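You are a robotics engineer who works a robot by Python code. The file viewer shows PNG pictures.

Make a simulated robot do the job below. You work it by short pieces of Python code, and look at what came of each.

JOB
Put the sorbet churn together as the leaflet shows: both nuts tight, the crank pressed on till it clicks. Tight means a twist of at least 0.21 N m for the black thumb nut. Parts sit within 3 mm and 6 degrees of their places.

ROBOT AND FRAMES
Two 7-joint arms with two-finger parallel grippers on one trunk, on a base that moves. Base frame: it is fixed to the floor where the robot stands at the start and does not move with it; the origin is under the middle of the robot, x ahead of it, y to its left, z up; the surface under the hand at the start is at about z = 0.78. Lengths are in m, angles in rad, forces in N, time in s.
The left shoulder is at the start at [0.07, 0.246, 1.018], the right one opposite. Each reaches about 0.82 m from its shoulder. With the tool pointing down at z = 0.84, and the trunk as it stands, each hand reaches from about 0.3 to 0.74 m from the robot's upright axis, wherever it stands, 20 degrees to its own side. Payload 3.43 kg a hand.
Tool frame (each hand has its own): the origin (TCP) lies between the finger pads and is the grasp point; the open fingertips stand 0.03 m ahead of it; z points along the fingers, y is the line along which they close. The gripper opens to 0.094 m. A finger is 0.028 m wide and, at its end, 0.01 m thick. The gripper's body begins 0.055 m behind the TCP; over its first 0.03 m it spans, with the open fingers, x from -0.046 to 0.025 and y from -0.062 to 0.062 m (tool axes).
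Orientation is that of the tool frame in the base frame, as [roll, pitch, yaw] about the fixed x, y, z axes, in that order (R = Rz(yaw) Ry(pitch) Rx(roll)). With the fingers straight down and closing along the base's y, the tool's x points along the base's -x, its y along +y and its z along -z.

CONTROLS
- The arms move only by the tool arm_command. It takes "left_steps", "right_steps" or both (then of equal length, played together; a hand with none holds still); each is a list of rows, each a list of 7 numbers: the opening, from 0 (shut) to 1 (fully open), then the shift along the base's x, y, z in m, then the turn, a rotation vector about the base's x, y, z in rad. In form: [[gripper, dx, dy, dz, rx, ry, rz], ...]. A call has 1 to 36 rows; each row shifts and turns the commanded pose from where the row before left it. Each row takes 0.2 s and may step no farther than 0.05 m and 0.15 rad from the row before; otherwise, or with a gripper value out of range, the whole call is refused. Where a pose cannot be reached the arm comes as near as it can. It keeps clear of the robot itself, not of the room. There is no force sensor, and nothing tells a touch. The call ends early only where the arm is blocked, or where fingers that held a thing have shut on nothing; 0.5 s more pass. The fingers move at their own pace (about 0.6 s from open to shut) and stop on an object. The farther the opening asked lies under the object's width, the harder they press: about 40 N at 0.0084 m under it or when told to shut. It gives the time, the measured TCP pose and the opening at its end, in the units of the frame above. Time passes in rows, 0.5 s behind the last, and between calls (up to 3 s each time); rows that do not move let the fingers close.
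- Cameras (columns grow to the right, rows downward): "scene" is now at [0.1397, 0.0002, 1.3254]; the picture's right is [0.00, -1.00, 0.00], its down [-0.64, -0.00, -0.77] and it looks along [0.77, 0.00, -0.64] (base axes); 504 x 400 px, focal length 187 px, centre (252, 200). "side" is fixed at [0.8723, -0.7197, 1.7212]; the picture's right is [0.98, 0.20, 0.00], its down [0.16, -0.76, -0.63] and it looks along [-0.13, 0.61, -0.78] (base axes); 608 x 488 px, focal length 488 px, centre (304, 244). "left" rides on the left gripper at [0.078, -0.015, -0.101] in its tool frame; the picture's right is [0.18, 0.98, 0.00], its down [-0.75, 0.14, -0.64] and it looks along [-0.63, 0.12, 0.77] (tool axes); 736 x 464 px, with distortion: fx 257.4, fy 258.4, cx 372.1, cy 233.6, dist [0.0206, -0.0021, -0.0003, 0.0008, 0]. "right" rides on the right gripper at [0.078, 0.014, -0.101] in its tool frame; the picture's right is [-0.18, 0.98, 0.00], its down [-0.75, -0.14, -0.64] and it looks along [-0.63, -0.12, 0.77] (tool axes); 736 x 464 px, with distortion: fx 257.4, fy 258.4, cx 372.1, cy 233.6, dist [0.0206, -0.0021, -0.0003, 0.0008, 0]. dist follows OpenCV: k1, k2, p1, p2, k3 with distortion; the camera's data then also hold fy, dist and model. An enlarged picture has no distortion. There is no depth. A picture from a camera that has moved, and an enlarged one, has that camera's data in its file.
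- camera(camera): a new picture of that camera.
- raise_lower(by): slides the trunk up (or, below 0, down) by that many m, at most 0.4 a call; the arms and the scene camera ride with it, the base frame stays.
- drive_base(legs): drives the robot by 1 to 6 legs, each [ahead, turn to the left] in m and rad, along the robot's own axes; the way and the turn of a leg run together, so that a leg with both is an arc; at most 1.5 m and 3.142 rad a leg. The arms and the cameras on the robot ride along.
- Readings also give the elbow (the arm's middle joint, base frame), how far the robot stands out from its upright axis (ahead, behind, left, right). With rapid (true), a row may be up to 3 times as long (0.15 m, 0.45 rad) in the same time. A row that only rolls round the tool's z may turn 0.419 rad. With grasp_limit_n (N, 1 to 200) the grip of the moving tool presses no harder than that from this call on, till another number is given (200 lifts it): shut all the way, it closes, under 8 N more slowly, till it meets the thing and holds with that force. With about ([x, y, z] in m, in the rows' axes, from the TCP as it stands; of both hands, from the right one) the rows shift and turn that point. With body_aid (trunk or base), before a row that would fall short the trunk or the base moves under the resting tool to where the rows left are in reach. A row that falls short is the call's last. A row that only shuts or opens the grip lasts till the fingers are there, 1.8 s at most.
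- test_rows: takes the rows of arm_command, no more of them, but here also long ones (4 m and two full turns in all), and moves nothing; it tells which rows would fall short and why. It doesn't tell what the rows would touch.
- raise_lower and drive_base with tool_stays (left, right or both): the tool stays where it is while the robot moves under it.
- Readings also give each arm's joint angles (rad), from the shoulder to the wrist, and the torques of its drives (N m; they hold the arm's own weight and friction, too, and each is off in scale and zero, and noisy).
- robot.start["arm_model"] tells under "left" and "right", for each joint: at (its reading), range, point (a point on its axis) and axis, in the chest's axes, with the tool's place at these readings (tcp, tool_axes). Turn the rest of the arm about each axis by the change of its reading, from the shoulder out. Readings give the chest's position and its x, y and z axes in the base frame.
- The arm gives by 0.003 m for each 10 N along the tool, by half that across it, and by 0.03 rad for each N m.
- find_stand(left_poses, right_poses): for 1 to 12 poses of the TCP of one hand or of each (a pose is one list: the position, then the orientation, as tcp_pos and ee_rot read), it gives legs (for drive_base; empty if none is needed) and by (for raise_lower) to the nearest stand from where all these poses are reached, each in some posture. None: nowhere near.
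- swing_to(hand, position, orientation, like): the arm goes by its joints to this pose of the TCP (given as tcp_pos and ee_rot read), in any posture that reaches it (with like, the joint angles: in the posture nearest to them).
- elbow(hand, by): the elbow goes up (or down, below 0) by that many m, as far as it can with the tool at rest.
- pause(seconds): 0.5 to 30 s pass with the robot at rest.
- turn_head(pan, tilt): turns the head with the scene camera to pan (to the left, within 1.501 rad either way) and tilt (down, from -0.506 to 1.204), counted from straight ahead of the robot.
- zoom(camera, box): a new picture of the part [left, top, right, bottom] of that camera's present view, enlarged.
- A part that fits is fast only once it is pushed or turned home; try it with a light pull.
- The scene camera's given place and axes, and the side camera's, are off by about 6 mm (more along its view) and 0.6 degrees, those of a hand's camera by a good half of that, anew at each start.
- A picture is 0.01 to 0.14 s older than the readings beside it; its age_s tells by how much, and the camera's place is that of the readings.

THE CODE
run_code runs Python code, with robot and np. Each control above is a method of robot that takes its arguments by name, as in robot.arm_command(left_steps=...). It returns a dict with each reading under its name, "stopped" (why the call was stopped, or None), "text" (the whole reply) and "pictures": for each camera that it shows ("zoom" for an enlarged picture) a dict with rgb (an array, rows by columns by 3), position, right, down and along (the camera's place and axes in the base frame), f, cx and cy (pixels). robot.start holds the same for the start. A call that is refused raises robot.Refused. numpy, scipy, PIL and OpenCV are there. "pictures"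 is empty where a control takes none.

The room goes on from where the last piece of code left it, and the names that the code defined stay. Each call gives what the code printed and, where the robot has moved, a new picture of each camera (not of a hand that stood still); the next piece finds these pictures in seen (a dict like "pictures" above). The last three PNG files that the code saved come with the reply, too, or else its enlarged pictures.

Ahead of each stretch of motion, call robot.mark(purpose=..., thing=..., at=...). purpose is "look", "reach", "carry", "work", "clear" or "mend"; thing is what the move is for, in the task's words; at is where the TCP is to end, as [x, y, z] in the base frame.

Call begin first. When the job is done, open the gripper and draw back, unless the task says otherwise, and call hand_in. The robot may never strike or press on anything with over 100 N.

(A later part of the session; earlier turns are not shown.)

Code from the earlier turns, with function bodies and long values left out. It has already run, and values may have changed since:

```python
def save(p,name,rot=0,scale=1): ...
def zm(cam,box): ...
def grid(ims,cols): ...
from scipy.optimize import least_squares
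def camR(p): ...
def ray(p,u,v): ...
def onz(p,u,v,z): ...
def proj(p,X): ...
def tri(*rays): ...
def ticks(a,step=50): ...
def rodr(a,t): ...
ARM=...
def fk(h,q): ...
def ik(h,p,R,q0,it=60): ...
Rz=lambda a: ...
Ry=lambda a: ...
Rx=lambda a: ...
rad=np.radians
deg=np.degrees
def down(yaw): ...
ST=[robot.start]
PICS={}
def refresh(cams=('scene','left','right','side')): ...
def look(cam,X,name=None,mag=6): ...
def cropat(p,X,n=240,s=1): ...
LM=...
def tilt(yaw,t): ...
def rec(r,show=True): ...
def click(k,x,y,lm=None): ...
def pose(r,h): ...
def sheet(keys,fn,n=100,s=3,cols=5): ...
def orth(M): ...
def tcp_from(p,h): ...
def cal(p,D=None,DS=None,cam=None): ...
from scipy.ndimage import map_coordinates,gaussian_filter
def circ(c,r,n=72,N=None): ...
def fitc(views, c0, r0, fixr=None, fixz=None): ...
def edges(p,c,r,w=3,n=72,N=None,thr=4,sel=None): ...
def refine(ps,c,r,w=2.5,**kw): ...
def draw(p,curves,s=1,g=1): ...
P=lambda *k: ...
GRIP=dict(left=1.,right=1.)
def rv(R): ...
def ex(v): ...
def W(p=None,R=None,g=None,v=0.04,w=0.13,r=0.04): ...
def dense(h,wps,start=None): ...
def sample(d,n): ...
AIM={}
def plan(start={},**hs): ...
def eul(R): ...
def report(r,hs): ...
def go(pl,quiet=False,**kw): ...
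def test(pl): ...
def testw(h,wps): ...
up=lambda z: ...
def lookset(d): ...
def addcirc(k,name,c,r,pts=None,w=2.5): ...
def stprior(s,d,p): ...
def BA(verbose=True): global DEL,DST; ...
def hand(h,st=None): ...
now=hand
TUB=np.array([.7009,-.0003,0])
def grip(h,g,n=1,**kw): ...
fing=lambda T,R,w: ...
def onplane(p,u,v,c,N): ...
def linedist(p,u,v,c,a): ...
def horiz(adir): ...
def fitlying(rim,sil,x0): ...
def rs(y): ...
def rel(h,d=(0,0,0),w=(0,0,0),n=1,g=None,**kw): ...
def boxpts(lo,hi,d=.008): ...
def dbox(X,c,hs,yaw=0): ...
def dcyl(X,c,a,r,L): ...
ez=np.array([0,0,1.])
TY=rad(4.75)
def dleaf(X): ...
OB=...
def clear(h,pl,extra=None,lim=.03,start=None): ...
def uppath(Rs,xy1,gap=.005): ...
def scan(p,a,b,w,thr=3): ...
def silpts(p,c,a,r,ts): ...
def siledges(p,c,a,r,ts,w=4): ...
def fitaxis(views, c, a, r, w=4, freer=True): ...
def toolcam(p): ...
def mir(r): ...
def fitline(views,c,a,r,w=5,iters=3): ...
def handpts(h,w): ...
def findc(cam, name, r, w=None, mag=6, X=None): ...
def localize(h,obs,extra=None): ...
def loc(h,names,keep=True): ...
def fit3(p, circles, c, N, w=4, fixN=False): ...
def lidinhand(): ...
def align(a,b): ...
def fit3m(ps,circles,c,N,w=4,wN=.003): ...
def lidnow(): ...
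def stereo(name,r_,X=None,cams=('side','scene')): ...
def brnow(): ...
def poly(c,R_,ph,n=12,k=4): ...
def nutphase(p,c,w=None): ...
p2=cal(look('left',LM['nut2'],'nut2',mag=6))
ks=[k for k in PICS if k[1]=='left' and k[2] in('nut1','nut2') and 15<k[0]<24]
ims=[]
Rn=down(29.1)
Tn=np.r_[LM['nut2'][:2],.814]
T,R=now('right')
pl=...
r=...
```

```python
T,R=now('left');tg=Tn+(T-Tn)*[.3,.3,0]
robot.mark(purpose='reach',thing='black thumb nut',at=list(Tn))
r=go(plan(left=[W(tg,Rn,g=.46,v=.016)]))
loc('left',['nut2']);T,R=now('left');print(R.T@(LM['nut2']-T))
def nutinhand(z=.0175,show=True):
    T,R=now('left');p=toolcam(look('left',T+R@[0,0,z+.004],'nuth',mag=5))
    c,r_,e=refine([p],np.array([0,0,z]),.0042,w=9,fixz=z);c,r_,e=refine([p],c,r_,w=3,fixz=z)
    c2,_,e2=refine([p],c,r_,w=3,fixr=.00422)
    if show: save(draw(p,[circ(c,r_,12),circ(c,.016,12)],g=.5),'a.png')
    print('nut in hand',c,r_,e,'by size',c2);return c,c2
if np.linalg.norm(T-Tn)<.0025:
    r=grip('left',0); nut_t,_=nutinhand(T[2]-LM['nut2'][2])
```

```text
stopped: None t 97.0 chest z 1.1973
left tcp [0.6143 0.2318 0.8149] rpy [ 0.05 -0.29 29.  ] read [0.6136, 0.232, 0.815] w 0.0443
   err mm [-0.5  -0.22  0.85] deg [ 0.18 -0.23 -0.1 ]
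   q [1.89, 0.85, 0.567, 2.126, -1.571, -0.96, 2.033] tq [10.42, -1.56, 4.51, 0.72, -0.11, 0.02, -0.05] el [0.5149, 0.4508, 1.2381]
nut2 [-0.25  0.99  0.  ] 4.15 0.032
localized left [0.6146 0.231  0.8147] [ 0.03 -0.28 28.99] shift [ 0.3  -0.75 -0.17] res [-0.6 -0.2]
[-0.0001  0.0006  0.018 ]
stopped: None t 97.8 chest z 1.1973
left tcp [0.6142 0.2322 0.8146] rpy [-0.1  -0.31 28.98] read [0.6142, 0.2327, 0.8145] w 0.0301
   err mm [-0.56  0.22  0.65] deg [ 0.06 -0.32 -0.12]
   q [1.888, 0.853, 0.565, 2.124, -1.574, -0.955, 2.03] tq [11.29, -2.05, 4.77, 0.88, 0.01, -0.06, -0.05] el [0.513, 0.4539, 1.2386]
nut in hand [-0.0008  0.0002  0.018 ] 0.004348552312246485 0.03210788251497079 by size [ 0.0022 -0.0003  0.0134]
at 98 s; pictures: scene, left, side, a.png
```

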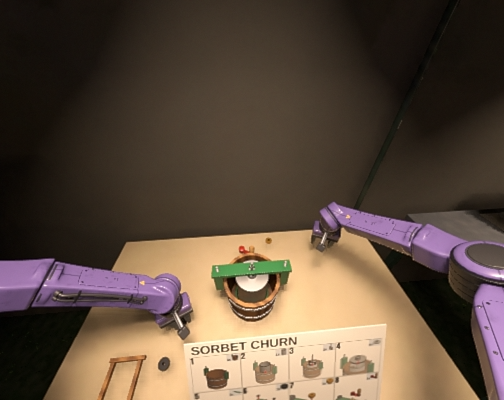

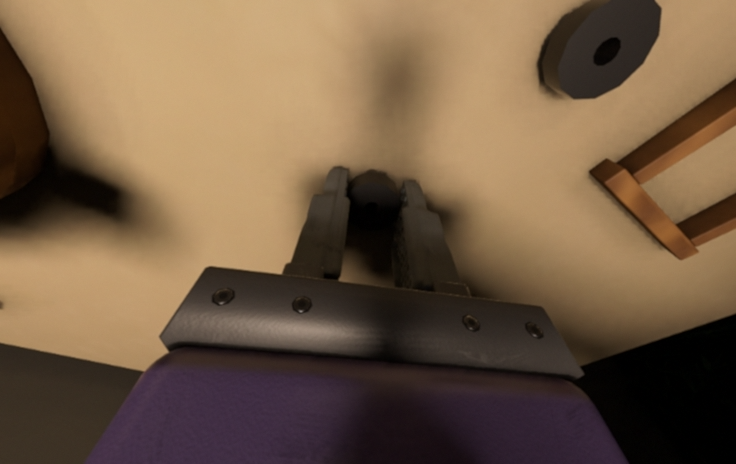

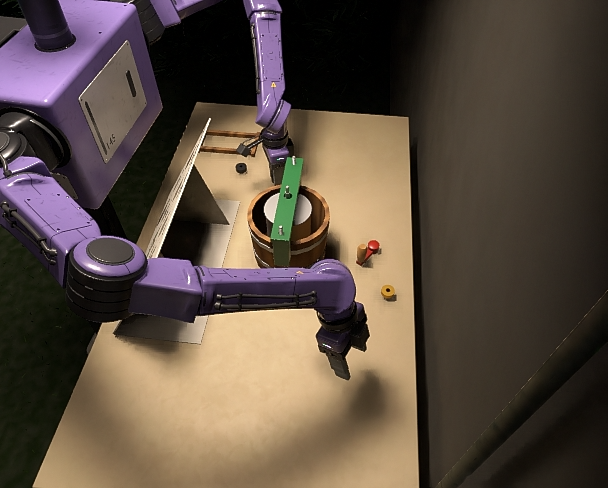

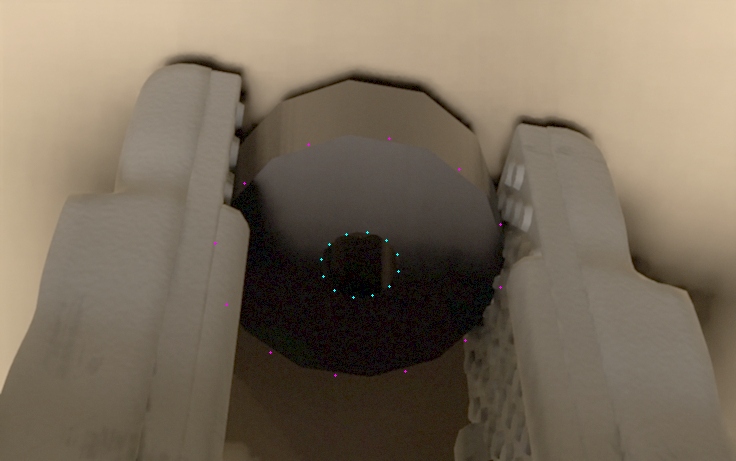

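```python
OB.pop('nut2');T,R=now('left');nut_t=np.array([-.0005,.0002,.018])
S=LM['studL'].copy();R2=down(85);T2=S+up(.008+.0165)-R2@nut_t
NUTP=np.vstack([circ(nut_t+[0,0,z],.016,12) for z in(0,.0165)])
pl=plan(left=[W(T+up(.04),r=.03),W([.635,.205,1.055],down(65),r=.06),W(T2+up(.022),R2,r=.015),W(T2,v=.012)]);clear('left',pl,extra=NUTP)
t=robot.test_rows(**pl)['text'];print(t)
if 'every row' in t:
    robot.mark(purpose='carry',thing='black thumb nut',at=list(T2-up(.015)))
    r=go(pl);print([l for l in r['text'].split('\n') if 'allow' in l])
    nutinhand(.018)
    T,R=now('left');c=T+R@nut_t
    ps=cal(look('side',c,'nutw'));pc=cal(look('scene',c,'nutw'));pa=cal(look('left',S,'nutw',mag=3))
    save(grid([cropat(dict(p,rgb=draw(p,[circ(c,.0042,8),circ(c,.016,24),circ(S,.003,8)],g=.5)),c,240,3)[0] for p in(ps,pc)]+[draw(pa,[circ(S,.003,8),circ(S-up(.0195),.0048,12)],g=.6)],2),'b.png')
```

```text
clear: {('fing', 'table'): (0.0115, 0), ('held', 'table'): (0.007, 0), ('held', 'posts'): (0.0146, 11), ('fing', 'posts'): (0.0128, 11), ('held', 'bridge'): (0.0273, 11)}
every row is in reach
stopped: None t 100.9 chest z 1.1976
left tcp [0.6922 0.1025 1.0333] rpy [-0.05  0.01 84.94] read [0.6914, 0.1028, 1.0332] w 0.0301
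   err mm [-0.23 -0.2   0.49] deg [-0.01 -0.05 -0.06]
   q [2.484, 0.3, 0.632, 1.93, -0.466, -1.087, 2.691] tq [12.17, 0.41, 4.07, -4.99, -0.07, -0.08, -0.07] el [0.5043, 0.3116, 1.407]
["left joints allow a turn about the tool's z of: [6.283, -1.047]"]
nut in hand [-0.0007 -0.0002  0.018 ] 0.003993169296193746 1.474514954580286e-14 by size [-0.0008 -0.      0.0179]
at 101 s; pictures: scene, left, side, a.png, b.png
```

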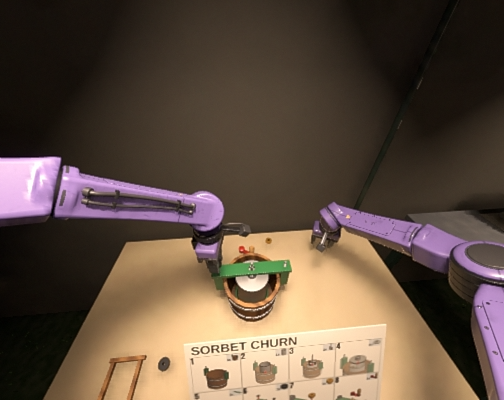

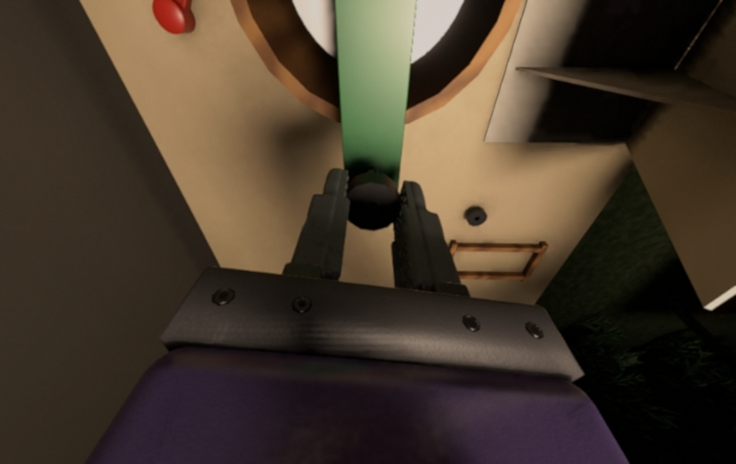

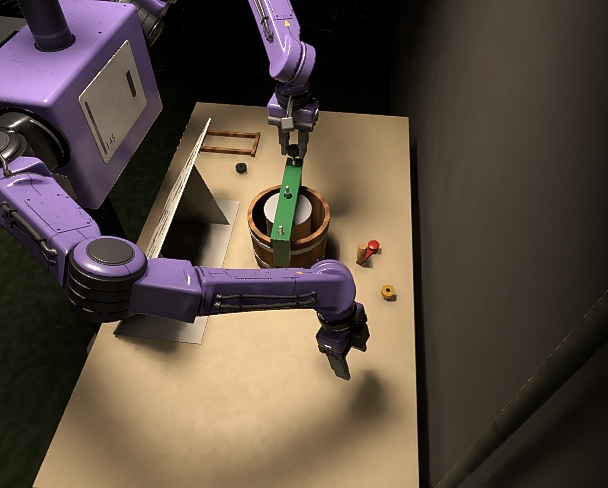

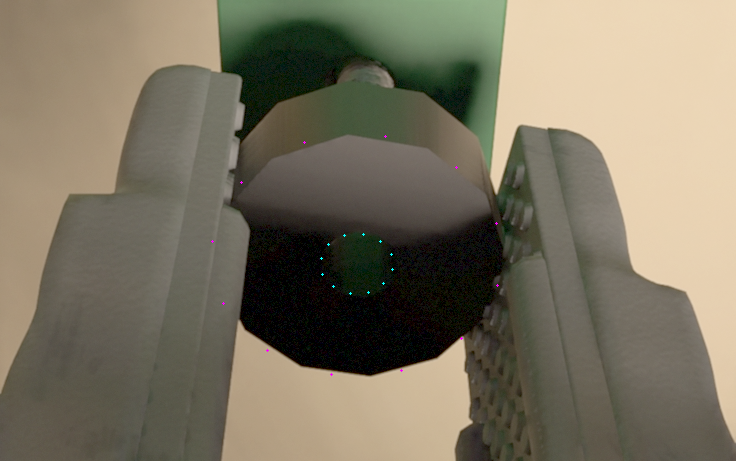

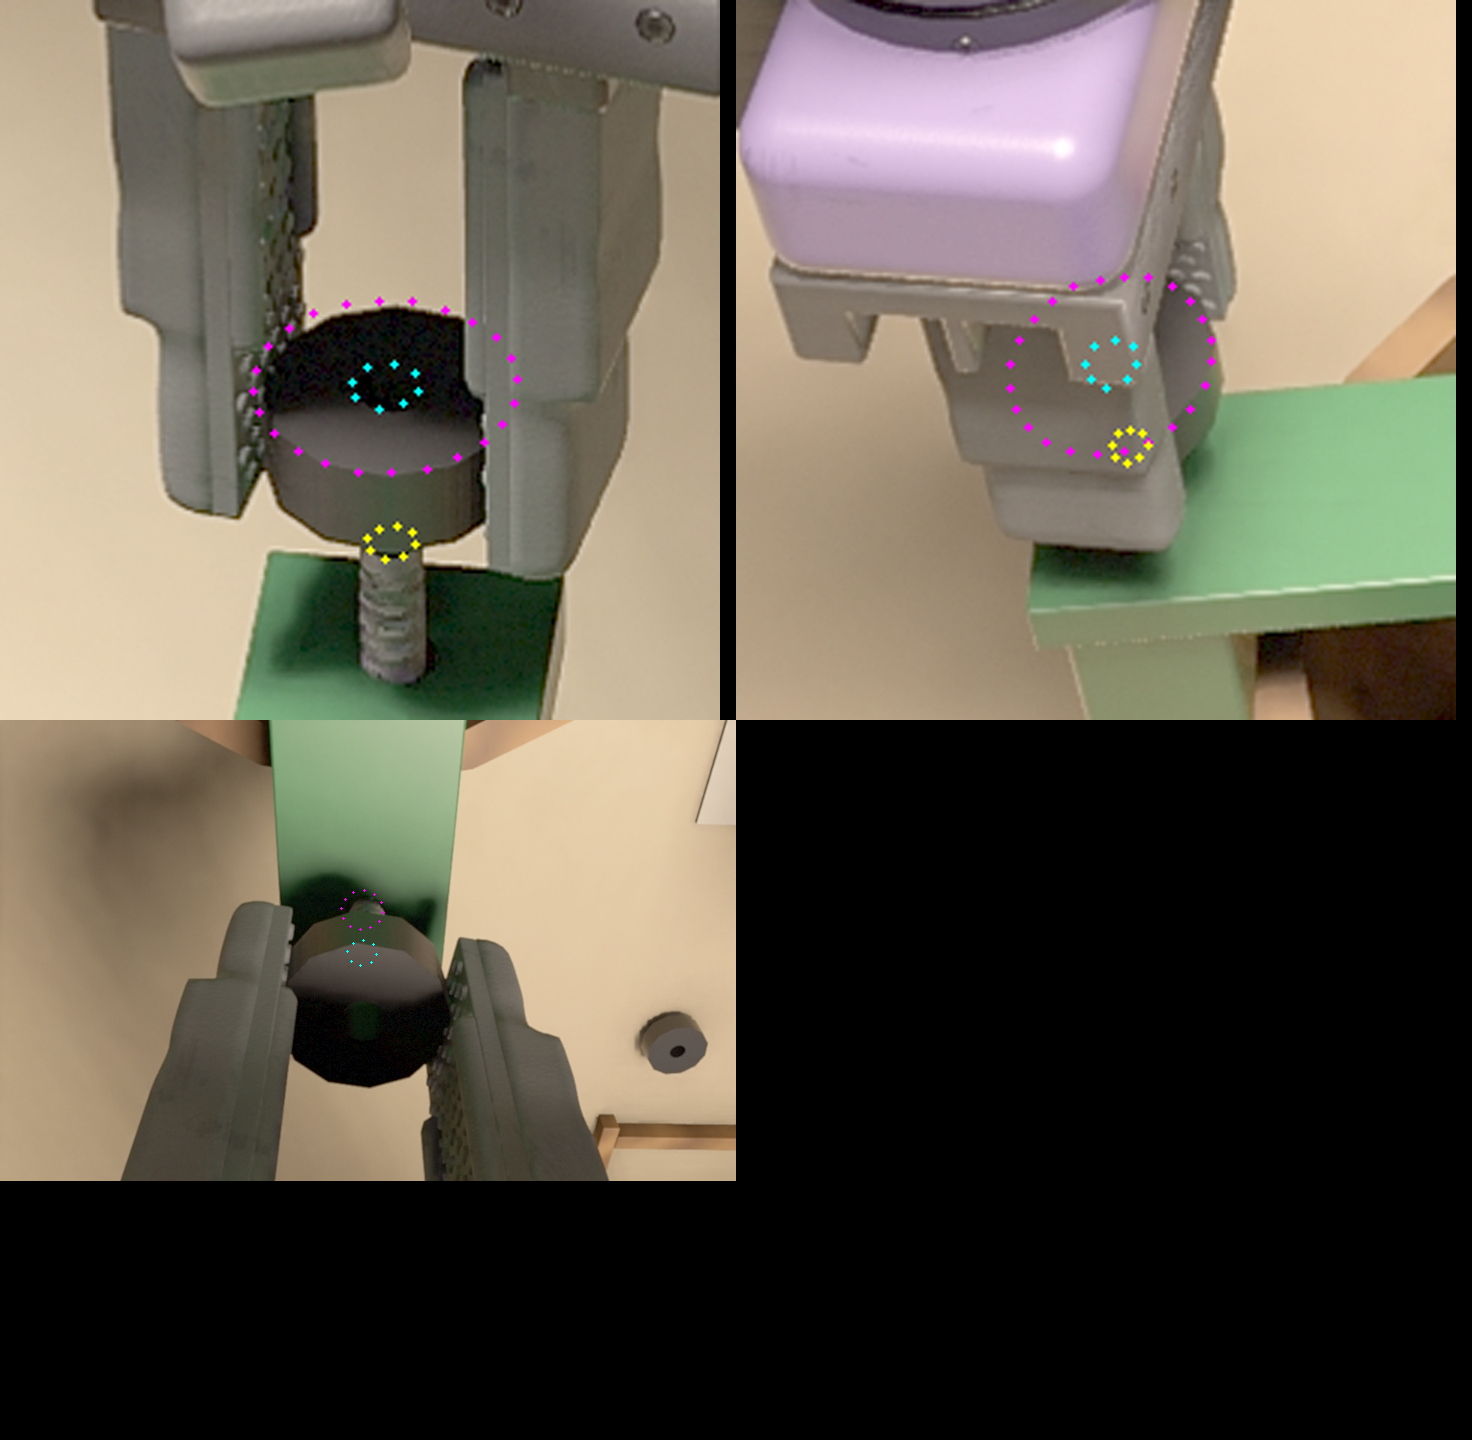

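```python
def nutview(S,fn='b.png'):
    T,R=now('left');c=T+R@nut_t
    ps=cal(look('side',S,'nutw'));pc=cal(look('scene',S,'nutw'));pa=cal(look('left',c,'nutw',mag=4))
    save(grid([cropat(dict(p,rgb=draw(p,[circ(np.r_[S[:2],c[2]],.016,24)],g=.5)),S,200,2.3)[0] for p in(ps,pc)]+[draw(pa,[],g=.5)[:,130:590]],3),fn);print('nut top',c)
T,R=now('left');lat=np.array([-.0005,.0007,0])
robot.mark(purpose='carry',thing='black thumb nut',at=list(T+lat-up(.014)))
r=go(plan(left=[W(T+lat-up(.003),v=.004,r=.001),W(T+lat-up(.014),v=.005)]));nutview(S)
```

```text
stopped: None t 102.5 chest z 1.1976
left tcp [0.6911 0.1043 1.0189] rpy [-0.13  0.05 84.87] read [0.6918, 0.1045, 1.0187] w 0.0301
   err mm [-0.58  1.06 -0.39] deg [-0.05 -0.08 -0.07]
   q [2.461, 0.288, 0.614, 1.937, -0.494, -1.042, 2.686] tq [12.78, -0.14, 4.04, -4.57, 0.04, 0.0, -0.01] el [0.5072, 0.3116, 1.4041]
nut top [0.691  0.1048 1.0009]
at 102 s; pictures: scene, left, side, b.png
```

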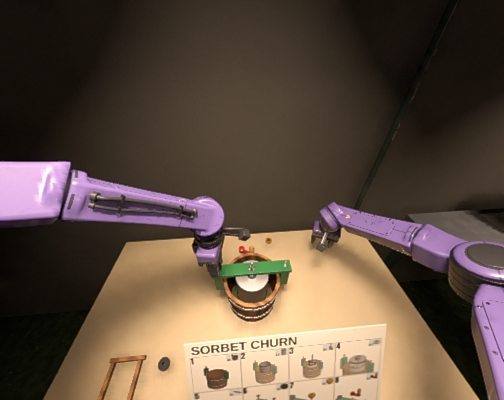

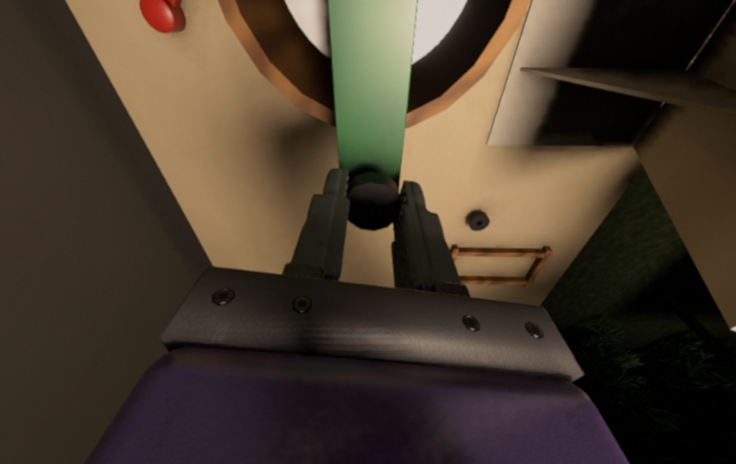

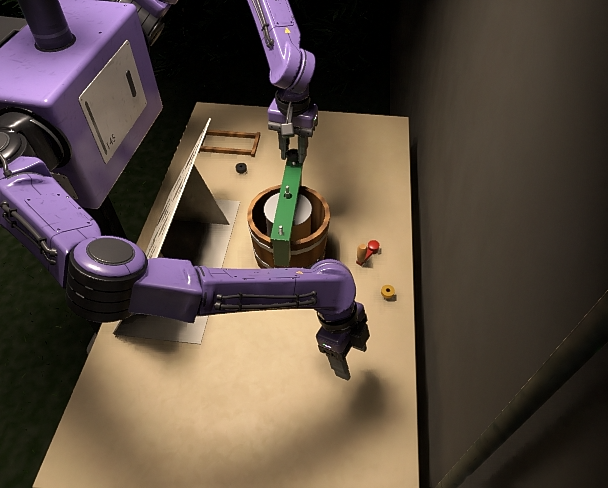

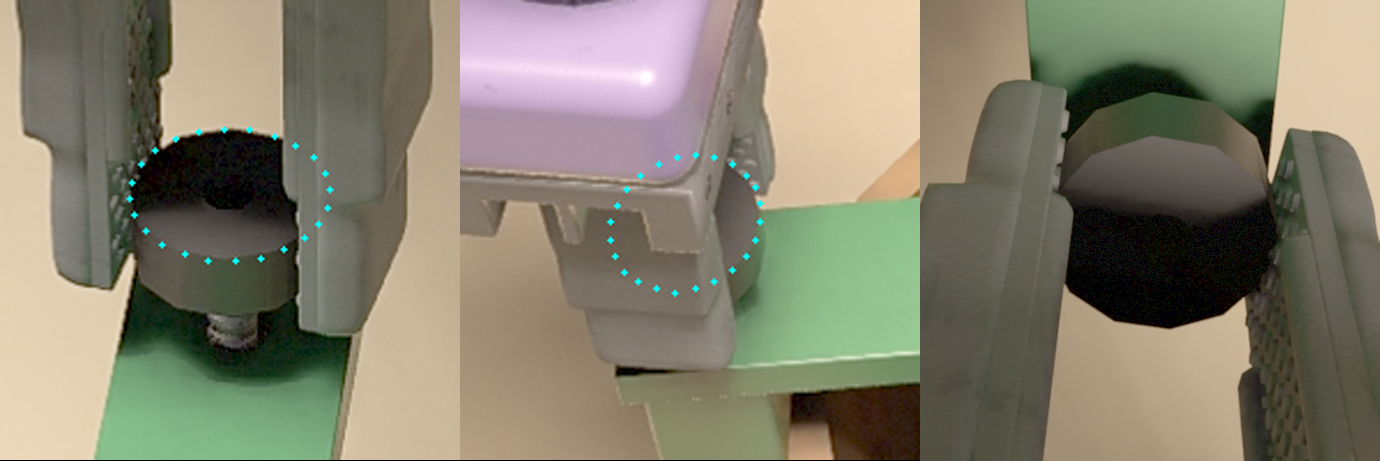

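```python
def jac(h,r):
    x,_,PP,AA=fk(h,np.array(r[h+'_joint angles']));return np.r_[np.cross(AA,x-PP).T,AA.T]
def force(h,r,base):
    J=jac(h,r)[:3];d=np.array(r[h+'_joint torques'])-base;w=1/np.array([.35,.3,.25,.25,.07,.07,.05])
    F=np.linalg.lstsq(-J.T*w[:,None],d*w,rcond=None)[0];return F
base=np.mean([ST[i]['left_joint torques'] for i in(-1,-2)],0)
robot.mark(purpose='carry',thing='black thumb nut',at=list(now('left')[0]-up(.006)))
for i in range(3):
    r=rel('left',-up(.0035),n=1);F=force('left',r,base);print('F',F.round(1))
    if F[2]>3: break
nutview(S)
```

```text
stopped: None t 103.0 chest z 1.1976
left tcp [0.6913 0.1043 1.0161] rpy [-0.06  0.   84.9 ] read [0.6908, 0.1037, 1.0164] w 0.0301
   err mm [0.12 0.04 0.74] deg [0.05 0.07 0.02]
   q [2.457, 0.284, 0.613, 1.937, -0.497, -1.035, 2.684] tq [12.24, -0.18, 3.85, -5.16, -0.11, 0.05, -0.09] el [0.5108, 0.3081, 1.4031]
F [-1.1  0.2  1.1]
stopped: None t 103.4 chest z 1.1977
left tcp [0.6919 0.1043 1.0129] rpy [-0.06 -0.07 84.89] read [0.6919, 0.1051, 1.0129] w 0.0301
   err mm [ 0.66 -0.04  0.25] deg [ 0.07 -0.01 -0.  ]
   q [2.45, 0.278, 0.607, 1.936, -0.504, -1.025, 2.684] tq [12.89, 0.08, 3.9, -4.67, -0.1, 0.23, -0.08] el [0.5104, 0.3077, 1.3982]
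F [-1.2  0.9  1.1]
stopped: None t 104.0 chest z 1.1994
left tcp [0.6919 0.1043 1.0129] rpy [-0.12 -0.05 84.89] read [0.6919, 0.1051, 1.0129] w 0.0301
   err mm [0.   0.03 3.53] deg [-0.02 -0.06  0.  ]
   q [2.449, 0.278, 0.607, 1.934, -0.504, -1.023, 2.683] tq [8.47, -1.03, 2.9, -3.02, 0.12, 0.31, -0.09] el [0.5133, 0.3067, 1.4016]
F [-0.6  2.1 10.4]
nut top [0.6918 0.1049 0.9949]
at 104 s; pictures: scene, left, side, b.png
```

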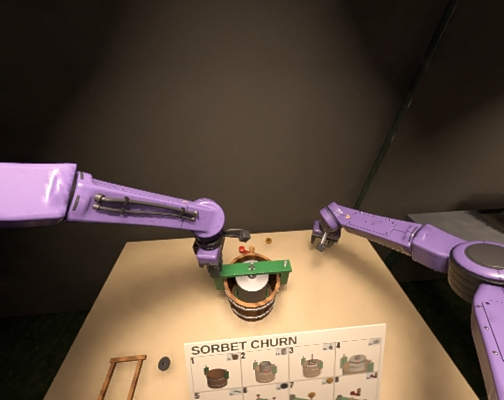

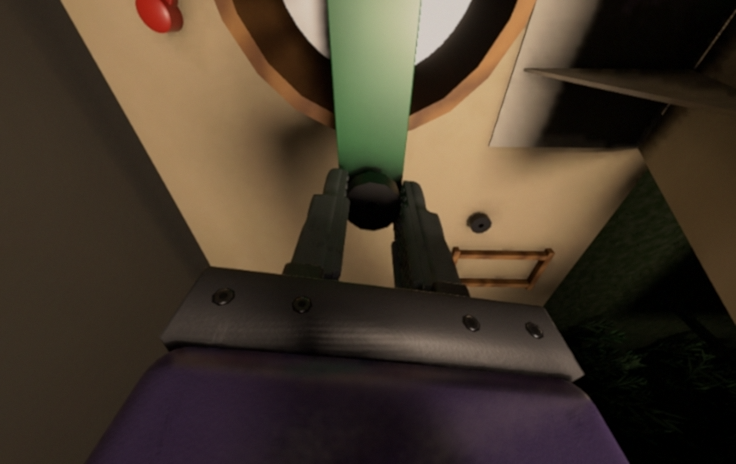

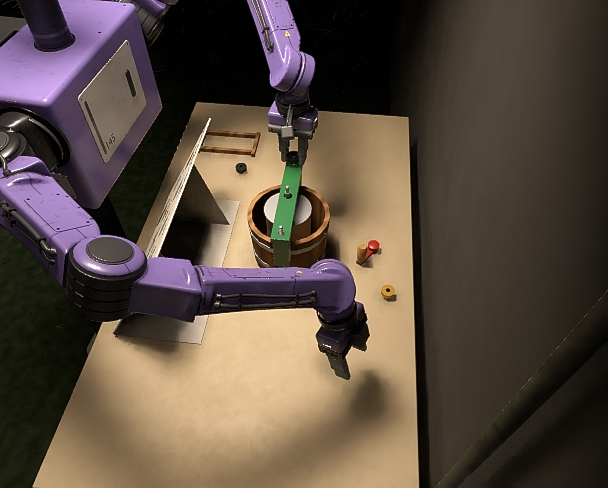

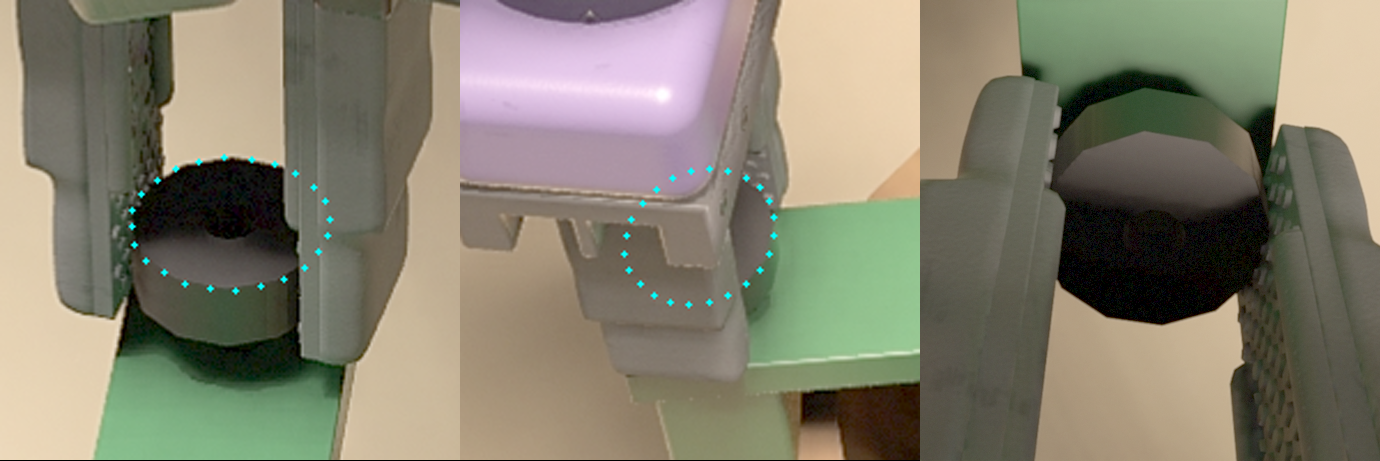

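```python
def roll(h,a,step=.36,dz=0,g=None,**kw):
    n=int(np.ceil(abs(rad(a))/step));wt=np.ones(n+1 if n>2 else n)
    if n>2: wt[0]=wt[-1]=.5
    wt/=wt.sum();g=GRIP[h] if g is None else g;T,R=now(h);AIM[h]=(T+up(dz),Rz(rad(a))@R)
    return go({h+'_steps':[[g,0,0,float(dz*x),0,0,float(rad(a)*x)] for x in wt]},**kw)
print(robot.test_rows(left_steps=[[0,0,0,-.0001,0,0,-.35]]*9)['text'])
robot.mark(purpose='work',thing='black thumb nut',at=list(now('left')[0]-up(.001)))
r=roll('left',-180,grasp_limit_n=20);print('F',force('left',r,base).round(1));nutview(S)
```

```text
every row is in reach
stopped: None t 106.4 chest z 1.1989
left tcp [0.6912 0.1021 1.0125] rpy [  0.03  -0.11 -94.53] read [0.6901, 0.1022, 1.0122] w 0.0303
   err mm [-0.75 -2.25 -0.39] deg [-0.07 -0.15  0.58]
   q [1.937, 0.649, 1.185, 1.932, -0.88, -1.58, 0.023] tq [10.62, -1.27, 5.16, -1.39, -0.1, 0.06, -0.13] el [0.5474, 0.3961, 1.276]
F [1.5 1.5 1.4]
nut top [0.6913 0.1015 0.9945]
at 106 s; pictures: scene, left, side, b.png
```

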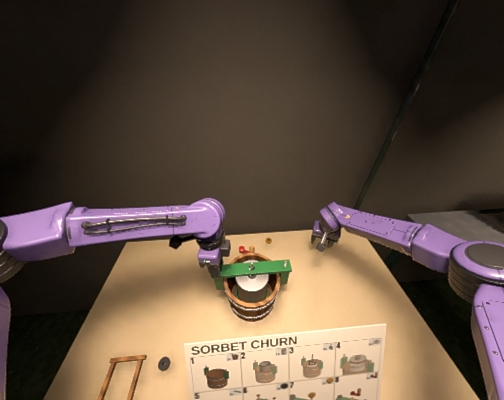

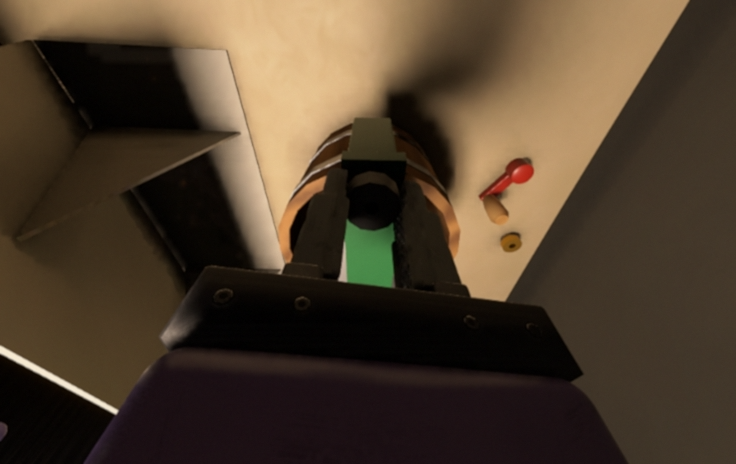

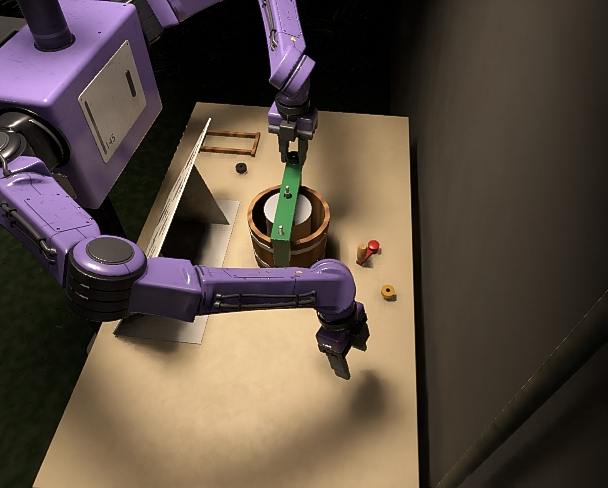

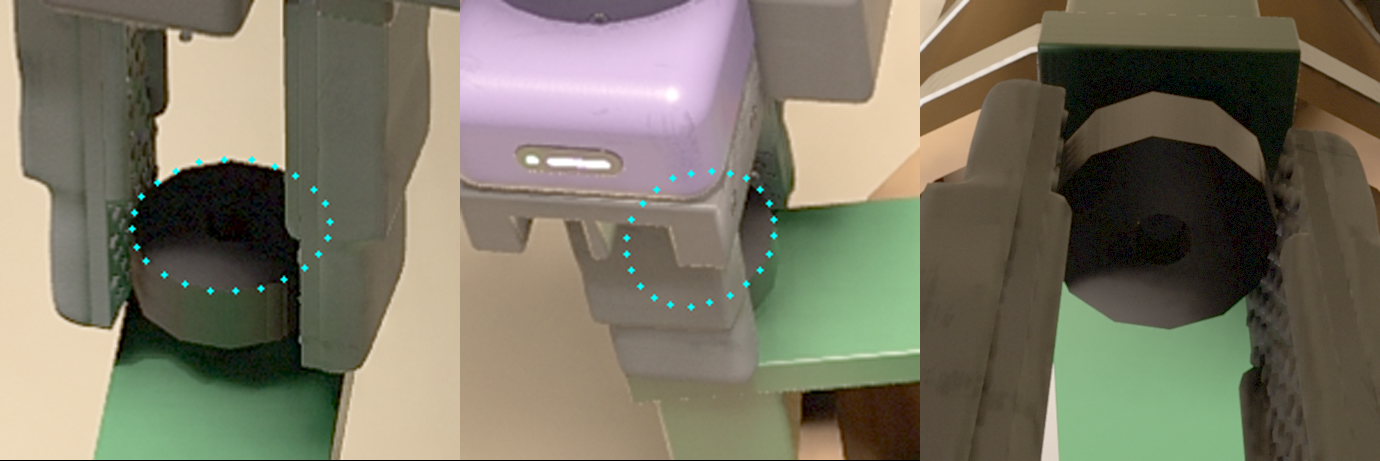

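```python
def nutz(p,S,z0,ph0=None,rng=.003):
    g=gaussian_filter(np.log(p['rgb'].astype(float).mean(2)+15),.7);gy,gx=np.gradient(g);best=[]
    for ph in (np.arange(0,30,2.) if ph0 is None else [ph0]):
        for z in np.arange(z0-rng,z0+rng,.00005 if ph0 is not None else .0001):
            uv=proj(p,poly(np.r_[S[:2],z],.016,rad(ph+15),k=6));t=np.roll(uv,-1,0)-np.roll(uv,1,0);nr=np.c_[t[:,1],-t[:,0]];nr/=np.linalg.norm(nr,axis=1)[:,None]
            nr*=np.sign(((uv-uv.mean(0))*nr).sum(1))[:,None];m=nr[:,1]<-.1
            s=map_coordinates(gx,[uv[m,1]-.5,uv[m,0]-.5],order=1)*nr[m,0]+map_coordinates(gy,[uv[m,1]-.5,uv[m,0]-.5],order=1)*nr[m,1]
            best.append((s.mean(),z,ph))
    return tuple(round(float(x),5) for x in max(best))
ks=[k for k in PICS if k[1]=='side' and k[2]=='nutw'];print(ks)
for k in ks[-2:]: print(k,nutz(P(*k),S,.995))
# gravity model of the left arm from free states
def feats(h,r):
    q=np.array(r[h+'_joint angles']);m=ARM[h];R=np.eye(3);t=np.zeros(3);Ps=[];As=[];Fr=[]
    for i in range(7):
        Ps.append(R@m['pt'][i]+t);As.append(R@m['ax'][i]);Ri=rodr(m['ax'][i],q[i]-m['at'][i]);t=t+R@(m['pt'][i]-Ri@m['pt'][i]);R=R@Ri;Fr.append((R.copy(),t.copy()))
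    cols=[]
    for i in range(1,7):
        R,t=Fr[i];X=R@m['pt'][i]+t
        cols.append([np.cross(As[j],X-Ps[j])[2]*10 if j<=i else 0 for j in range(7)])
        for k in range(3): cols.append([np.cross(As[j],R[:,k])[2]*(1 if i<4 else .3) if j<=i else 0 for j in range(7)])
    return np.array(cols).T
SIG=np.array([.4,.4,.25,.25,.07,.08,.04])
def fitgrav(h,sts):
    Fs=[feats(h,ST[i]) for i in sts];Y=np.array([ST[i][h+'_joint torques'] for i in sts])
    def res(x): return np.r_[((np.array([f@x[:24] for f in Fs])*(1+x[24:31])+x[31:]-Y)/SIG).ravel(),x[:24]/2,x[24:31]/.06,x[31:]/SIG/1.5]
    s=least_squares(res,np.zeros(38),loss='soft_l1');print('rms',s.fun[:Y.size].reshape(-1,7).std(0)*SIG,'scale',s.x[24:31],'zero',s.x[31:]);return s.x
n0=ks[0][0];free=[0,1,2,3,5,6,11,12,13,20,21]+list(range(27,n0-1))+[n0,n0+1,n0+2]
GM=dict(left=fitgrav('left',free))
def wrench(h,r):
    x=GM[h];d=(np.array(r[h+'_joint torques'])-x[31:])/(1+x[24:31])-feats(h,r)@x[:24];J=jac(h,r)
    Aq=np.r_[-J.T/SIG[:,None],np.diag([1/30,1/30,1/100,1/.4,1/.4,1/3])];return np.linalg.lstsq(Aq,np.r_[d/SIG,np.zeros(6)],rcond=None)[0].round(2)
for i in range(n0,len(ST)): print(i,wrench('left',ST[i]))
print([l for l in ST[-1]['text'].split('\n') if 'allow' in l])
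r=roll('left',-180,dz=-.0006);print(wrench('left',r));nutview(S);print(nutz(P(len(ST)-1,'side','nutw'),S,.994))
print([l for l in ST[-1]['text'].split('\n') if 'allow' in l])
```

```text
[(47, 'side', 'nutw'), (48, 'side', 'nutw'), (51, 'side', 'nutw'), (52, 'side', 'nutw')]
(51, 'side', 'nutw') (0.41617, 0.9949, 14.0)
(52, 'side', 'nutw') (0.43418, 0.9943, 28.0)
rms [0.3065 0.2518 0.1053 0.177  0.0468 0.0408 0.0298] scale [ 0.0523 -0.1481 -0.0473  0.1183 -0.0147 -0.0013  0.0021] zero [ 0.304  -0.3448  0.4519  0.0788 -0.0572 -0.0366 -0.0545]
47 [ 0.06 -0.23 -0.02  0.05 -0.05  0.02]
48 [ 0.86  0.28 -0.18  0.    0.05 -0.05]
49 [-1.6   0.87  1.27 -0.06 -0.2   0.03]
50 [0.24 0.04 0.8  0.24 0.23 0.02]
51 [-1.49  2.65 10.35 -0.03 -0.28  0.03]
52 [-0.93  1.41  6.27 -0.06 -0.03  0.08]
["left joints allow a turn about the tool's z of: [3.665, -4.189]"]
stopped: None t 108.9 chest z 1.1958
left tcp [0.691  0.1041 1.011 ] rpy [-0.04 -0.06 85.28] read [0.691, 0.1047, 1.0104] w 0.0303
   err mm [-0.19  2.04 -0.89] deg [-0.06 -0.07 -0.18]
   q [1.491, 0.703, 1.672, 1.932, -0.944, -2.011, -2.897] tq [11.08, -0.38, 5.6, -0.33, -0.3, 0.03, -0.08] el [0.5516, 0.41, 1.1787]
[-2.71  1.34  5.92  0.02 -0.12  0.03]
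nut top [0.6908 0.1047 0.993 ]
(0.42759, 0.9936, 28.0)
["left joints allow a turn about the tool's z of: [0.524, -6.283]"]
at 109 s; pictures: scene, left, side, b.png
```

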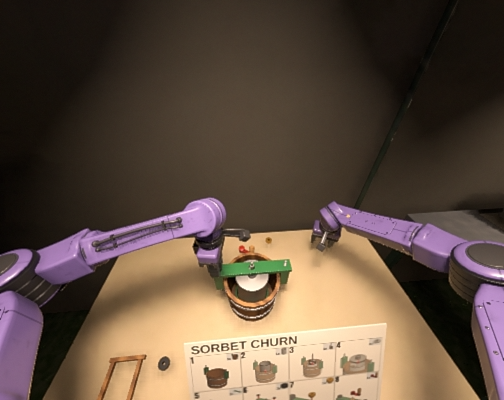

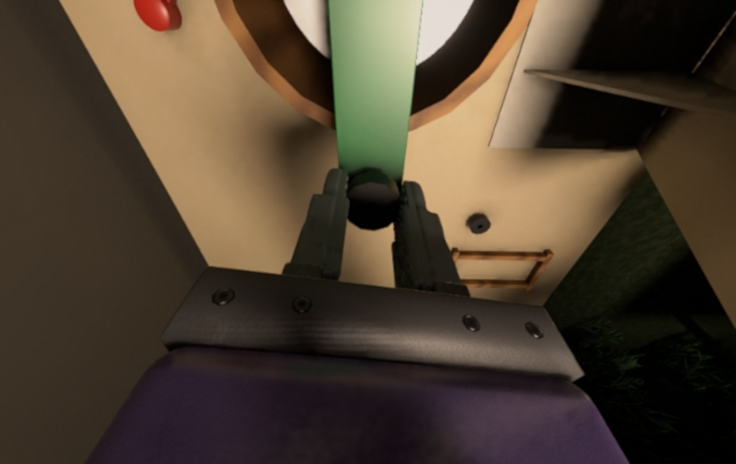

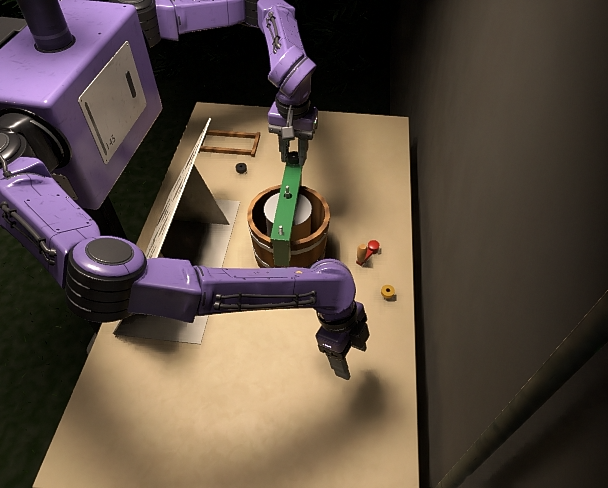

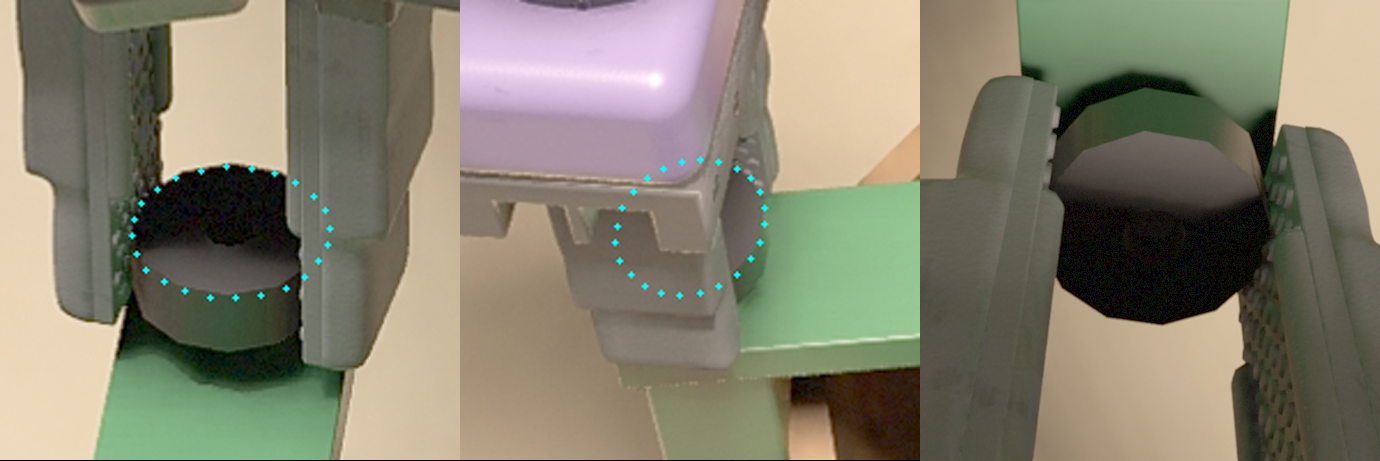

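```python
def rollrows(a,g,d=(0,0,0),step=.39):
    n=int(np.ceil(abs(rad(a))/step));wt=np.ones(n+1 if n>2 else n)
    if n>2: wt[0]=wt[-1]=.5
    wt/=wt.sum();return [[g]+[float(v*x) for v in d]+[0,0,float(rad(a)*x)] for x in wt]
def nutstat(S,z0,show=False):
    r=ST[-1];T,R=now('left');p=cal(look('side',S,'nutw'));z=nutz(p,S,z0,rng=.002)
    print('t',r['clock'],'stop',r['stopped'],'w',r['left_gripper_width'],'tcp',T,'rpy',eul(R),'q7',r['left_joint angles'][6],'tq7',r['left_joint torques'][6],'W',wrench('left',r),'nut',z,'elz',r['left_elbow'][2]);return z[1]
def inhand_poly(z):
    T,R=now('left');p=toolcam(look('left',T+R@[0,0,z+.004],'nuth',mag=4.5));c=np.array([0,0,z])
    X=np.array([onz(p,u,v,z)-c for u,v in edges(p,c,.0158,11,n=180,thr=2)])
    def res(x):
        Y=X[:,:2]-x[:2];th=(np.arctan2(Y[:,1],Y[:,0])-x[3]+np.pi/12)%(np.pi/6)-np.pi/12
        return (np.linalg.norm(Y,axis=1)*np.cos(th)-x[2])*1e3
    s=min([least_squares(res,[0,0,.01545,ph],x_scale=[1e-3]*3+[.05],loss='cauchy',f_scale=.08) for ph in rad([0,7.5,15,22.5])],key=lambda s:s.cost);x=s.x
    save(draw(p,[poly(c+[x[0],x[1],0],x[2]/np.cos(np.pi/12),x[3]+np.pi/12,k=1)],g=.5),'a.png')
    ph=(deg(x[3])+15)%30-15;print('in hand xy',(x[:2]*1e3).round(2),'apothem',round(x[2]*1e3,2),'phase',round(ph,2));return x[:2],ph
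robot.mark(purpose='work',thing='black thumb nut',at=list(np.r_[S[:2],1.0055]))
r=go({'left_steps':[[0,0,0,.0018,0,0,0],[.45,0,0,0,0,0,0]]},quiet=True);print(r['left_gripper_width'])
if r['left_gripper_width']>.036:
    r=go({'left_steps':rollrows(360,.45)},quiet=True);nz=nutstat(S,.9936);inhand_poly(now('left')[0][2]-nz);nutview(S)
```

```text
0.0423
t 113.8 stop None w 0.0423 tcp [0.6917 0.1043 1.0102] rpy [-0.11 -0.09 85.33] q7 2.683 tq7 -0.1 W [-0.97  0.27  0.39  0.03 -0.17  0.05] nut (0.78434, 0.9937, 26.0) elz 1.4021
in hand xy [-0.78  0.77] apothem 15.51 phase 0.29
nut top [0.6916 0.1048 0.9922]
at 114 s; pictures: scene, left, side, a.png, b.png
```

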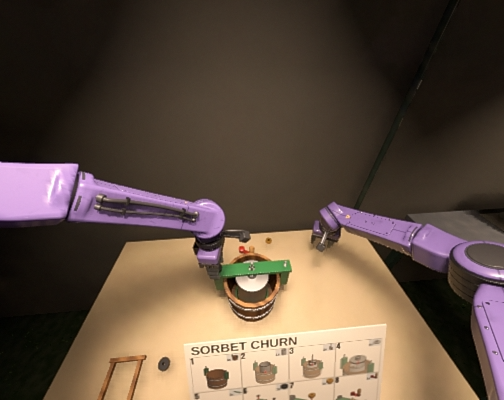

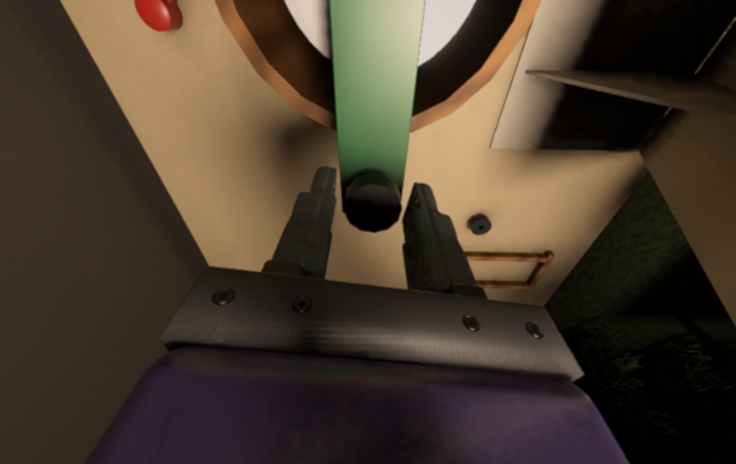

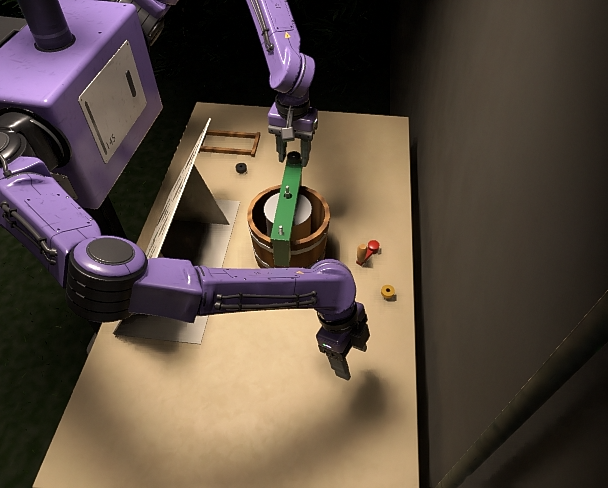

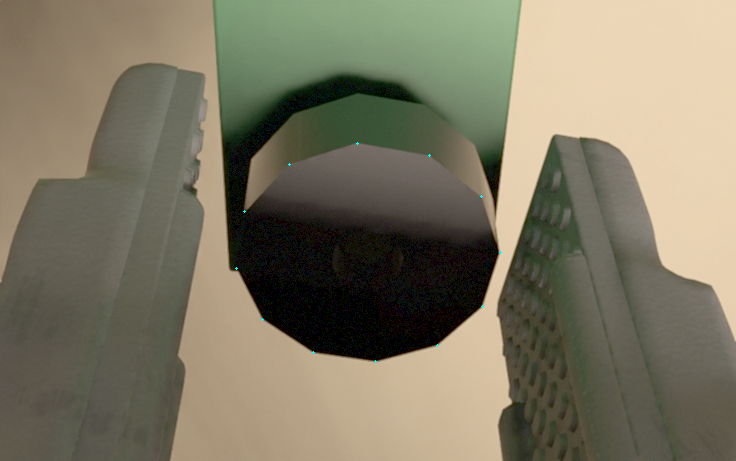

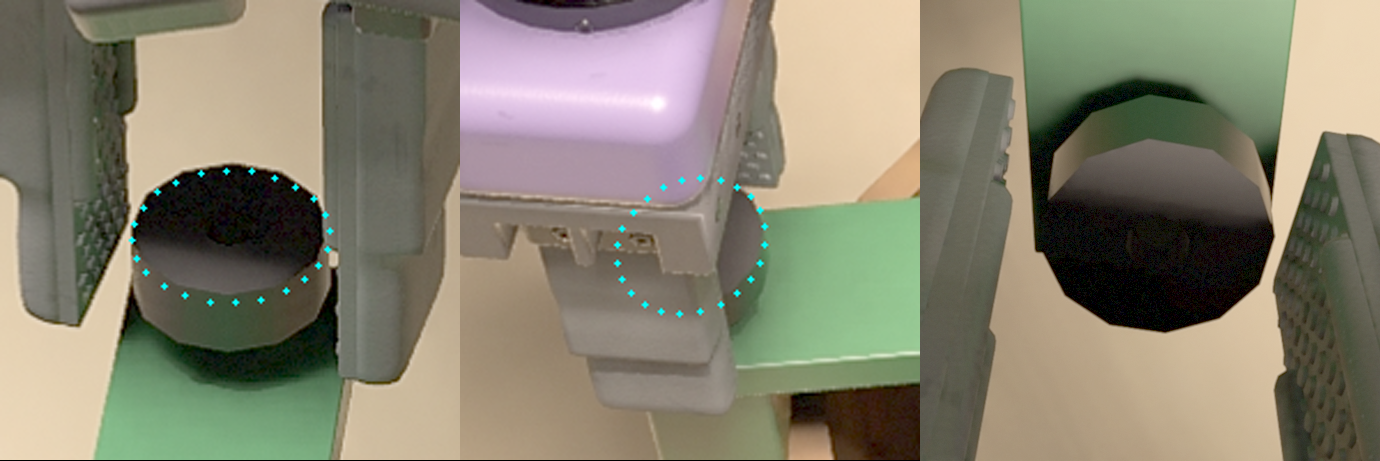

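```python
def stroke(a,d=(0,0,0),lim=12,close=True):
    rows=[]
    if close: rows=[[0]+[float(x) for x in d]+[0,0,0],[0,0,0,0,0,0,0]] if np.any(d) else [[0,0,0,0,0,0,0]]
    if close:
        r=go({'left_steps':rows},quiet=True,grasp_limit_n=lim)
        if r['left_gripper_width']>.0325: r=go({'left_steps':[[0,0,0,0,0,0,0]]*2},quiet=True)
        assert .029<r['left_gripper_width']<.0325,r['left_gripper_width']
    return go({'left_steps':rollrows(-a,0,up(-.00125*a/360))},quiet=True)
def windback(a):
    r=go({'left_steps':[[.45,0,0,0,0,0,0]]},quiet=True)
    if r['left_gripper_width']<.036: r=go({'left_steps':[[.45,0,0,0,0,0,0]]*2},quiet=True)
    assert r['left_gripper_width']>.036
    return go({'left_steps':rollrows(a,.45)},quiet=True)
T,R=now('left');d=R@[-.0006,.0006,-.0005]
for i in range(3):
    r=stroke(360,d if i==0 else (0,0,0));z2=nutstat(S,nz-.00125)
    ok=r['stopped'] is None and abs(nz-z2-.00125)<.0004 and wrench('left',r)[5]<.15;nz=z2
    if not ok: break
    r=windback(360)
    if r['stopped']: break
nutstat(S,nz);inhand_poly(now('left')[0][2]-nz);stereo('studR',.003)
```

```text
t 119.2 stop None w 0.0303 tcp [0.692  0.1041 1.0091] rpy [-0.17  0.01 85.05] q7 -2.906 tq7 -0.14 W [-0.71  0.82  0.64 -0.02  0.03  0.08] nut (0.44846, 0.99245, 26.0) elz 1.1806
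t 129.1 stop None w 0.0307 tcp [0.6911 0.1055 1.0074] rpy [-0.02  0.16 85.  ] q7 -2.918 tq7 -0.12 W [-0.71  0.72  0.34 -0.12 -0.11  0.06] nut (0.44079, 0.9912, 26.0) elz 1.183
t 139.0 stop None w 0.0307 tcp [0.691  0.1047 1.0066] rpy [-0.16 -0.11 85.14] q7 -2.92 tq7 -0.19 W [-0.09  0.95  2.16 -0.04 -0.03  0.13] nut (0.42168, 0.99015, 14.0) elz 1.1843
t 143.6 stop None w 0.0425 tcp [0.6916 0.1041 1.0055] rpy [ 0.02  0.05 85.57] q7 2.69 tq7 -0.02 W [-0.05  0.14 -0.21  0.02 -0.05 -0.04] nut (0.72984, 0.99005, 26.0) elz 1.401
in hand xy [-0.78  0.67] apothem 15.49 phase 0.02
studR [ 0.7096 -0.1038  0.9904] [0.0001, 0.0001]
at 144 s; pictures: scene, left, side, a.png
```

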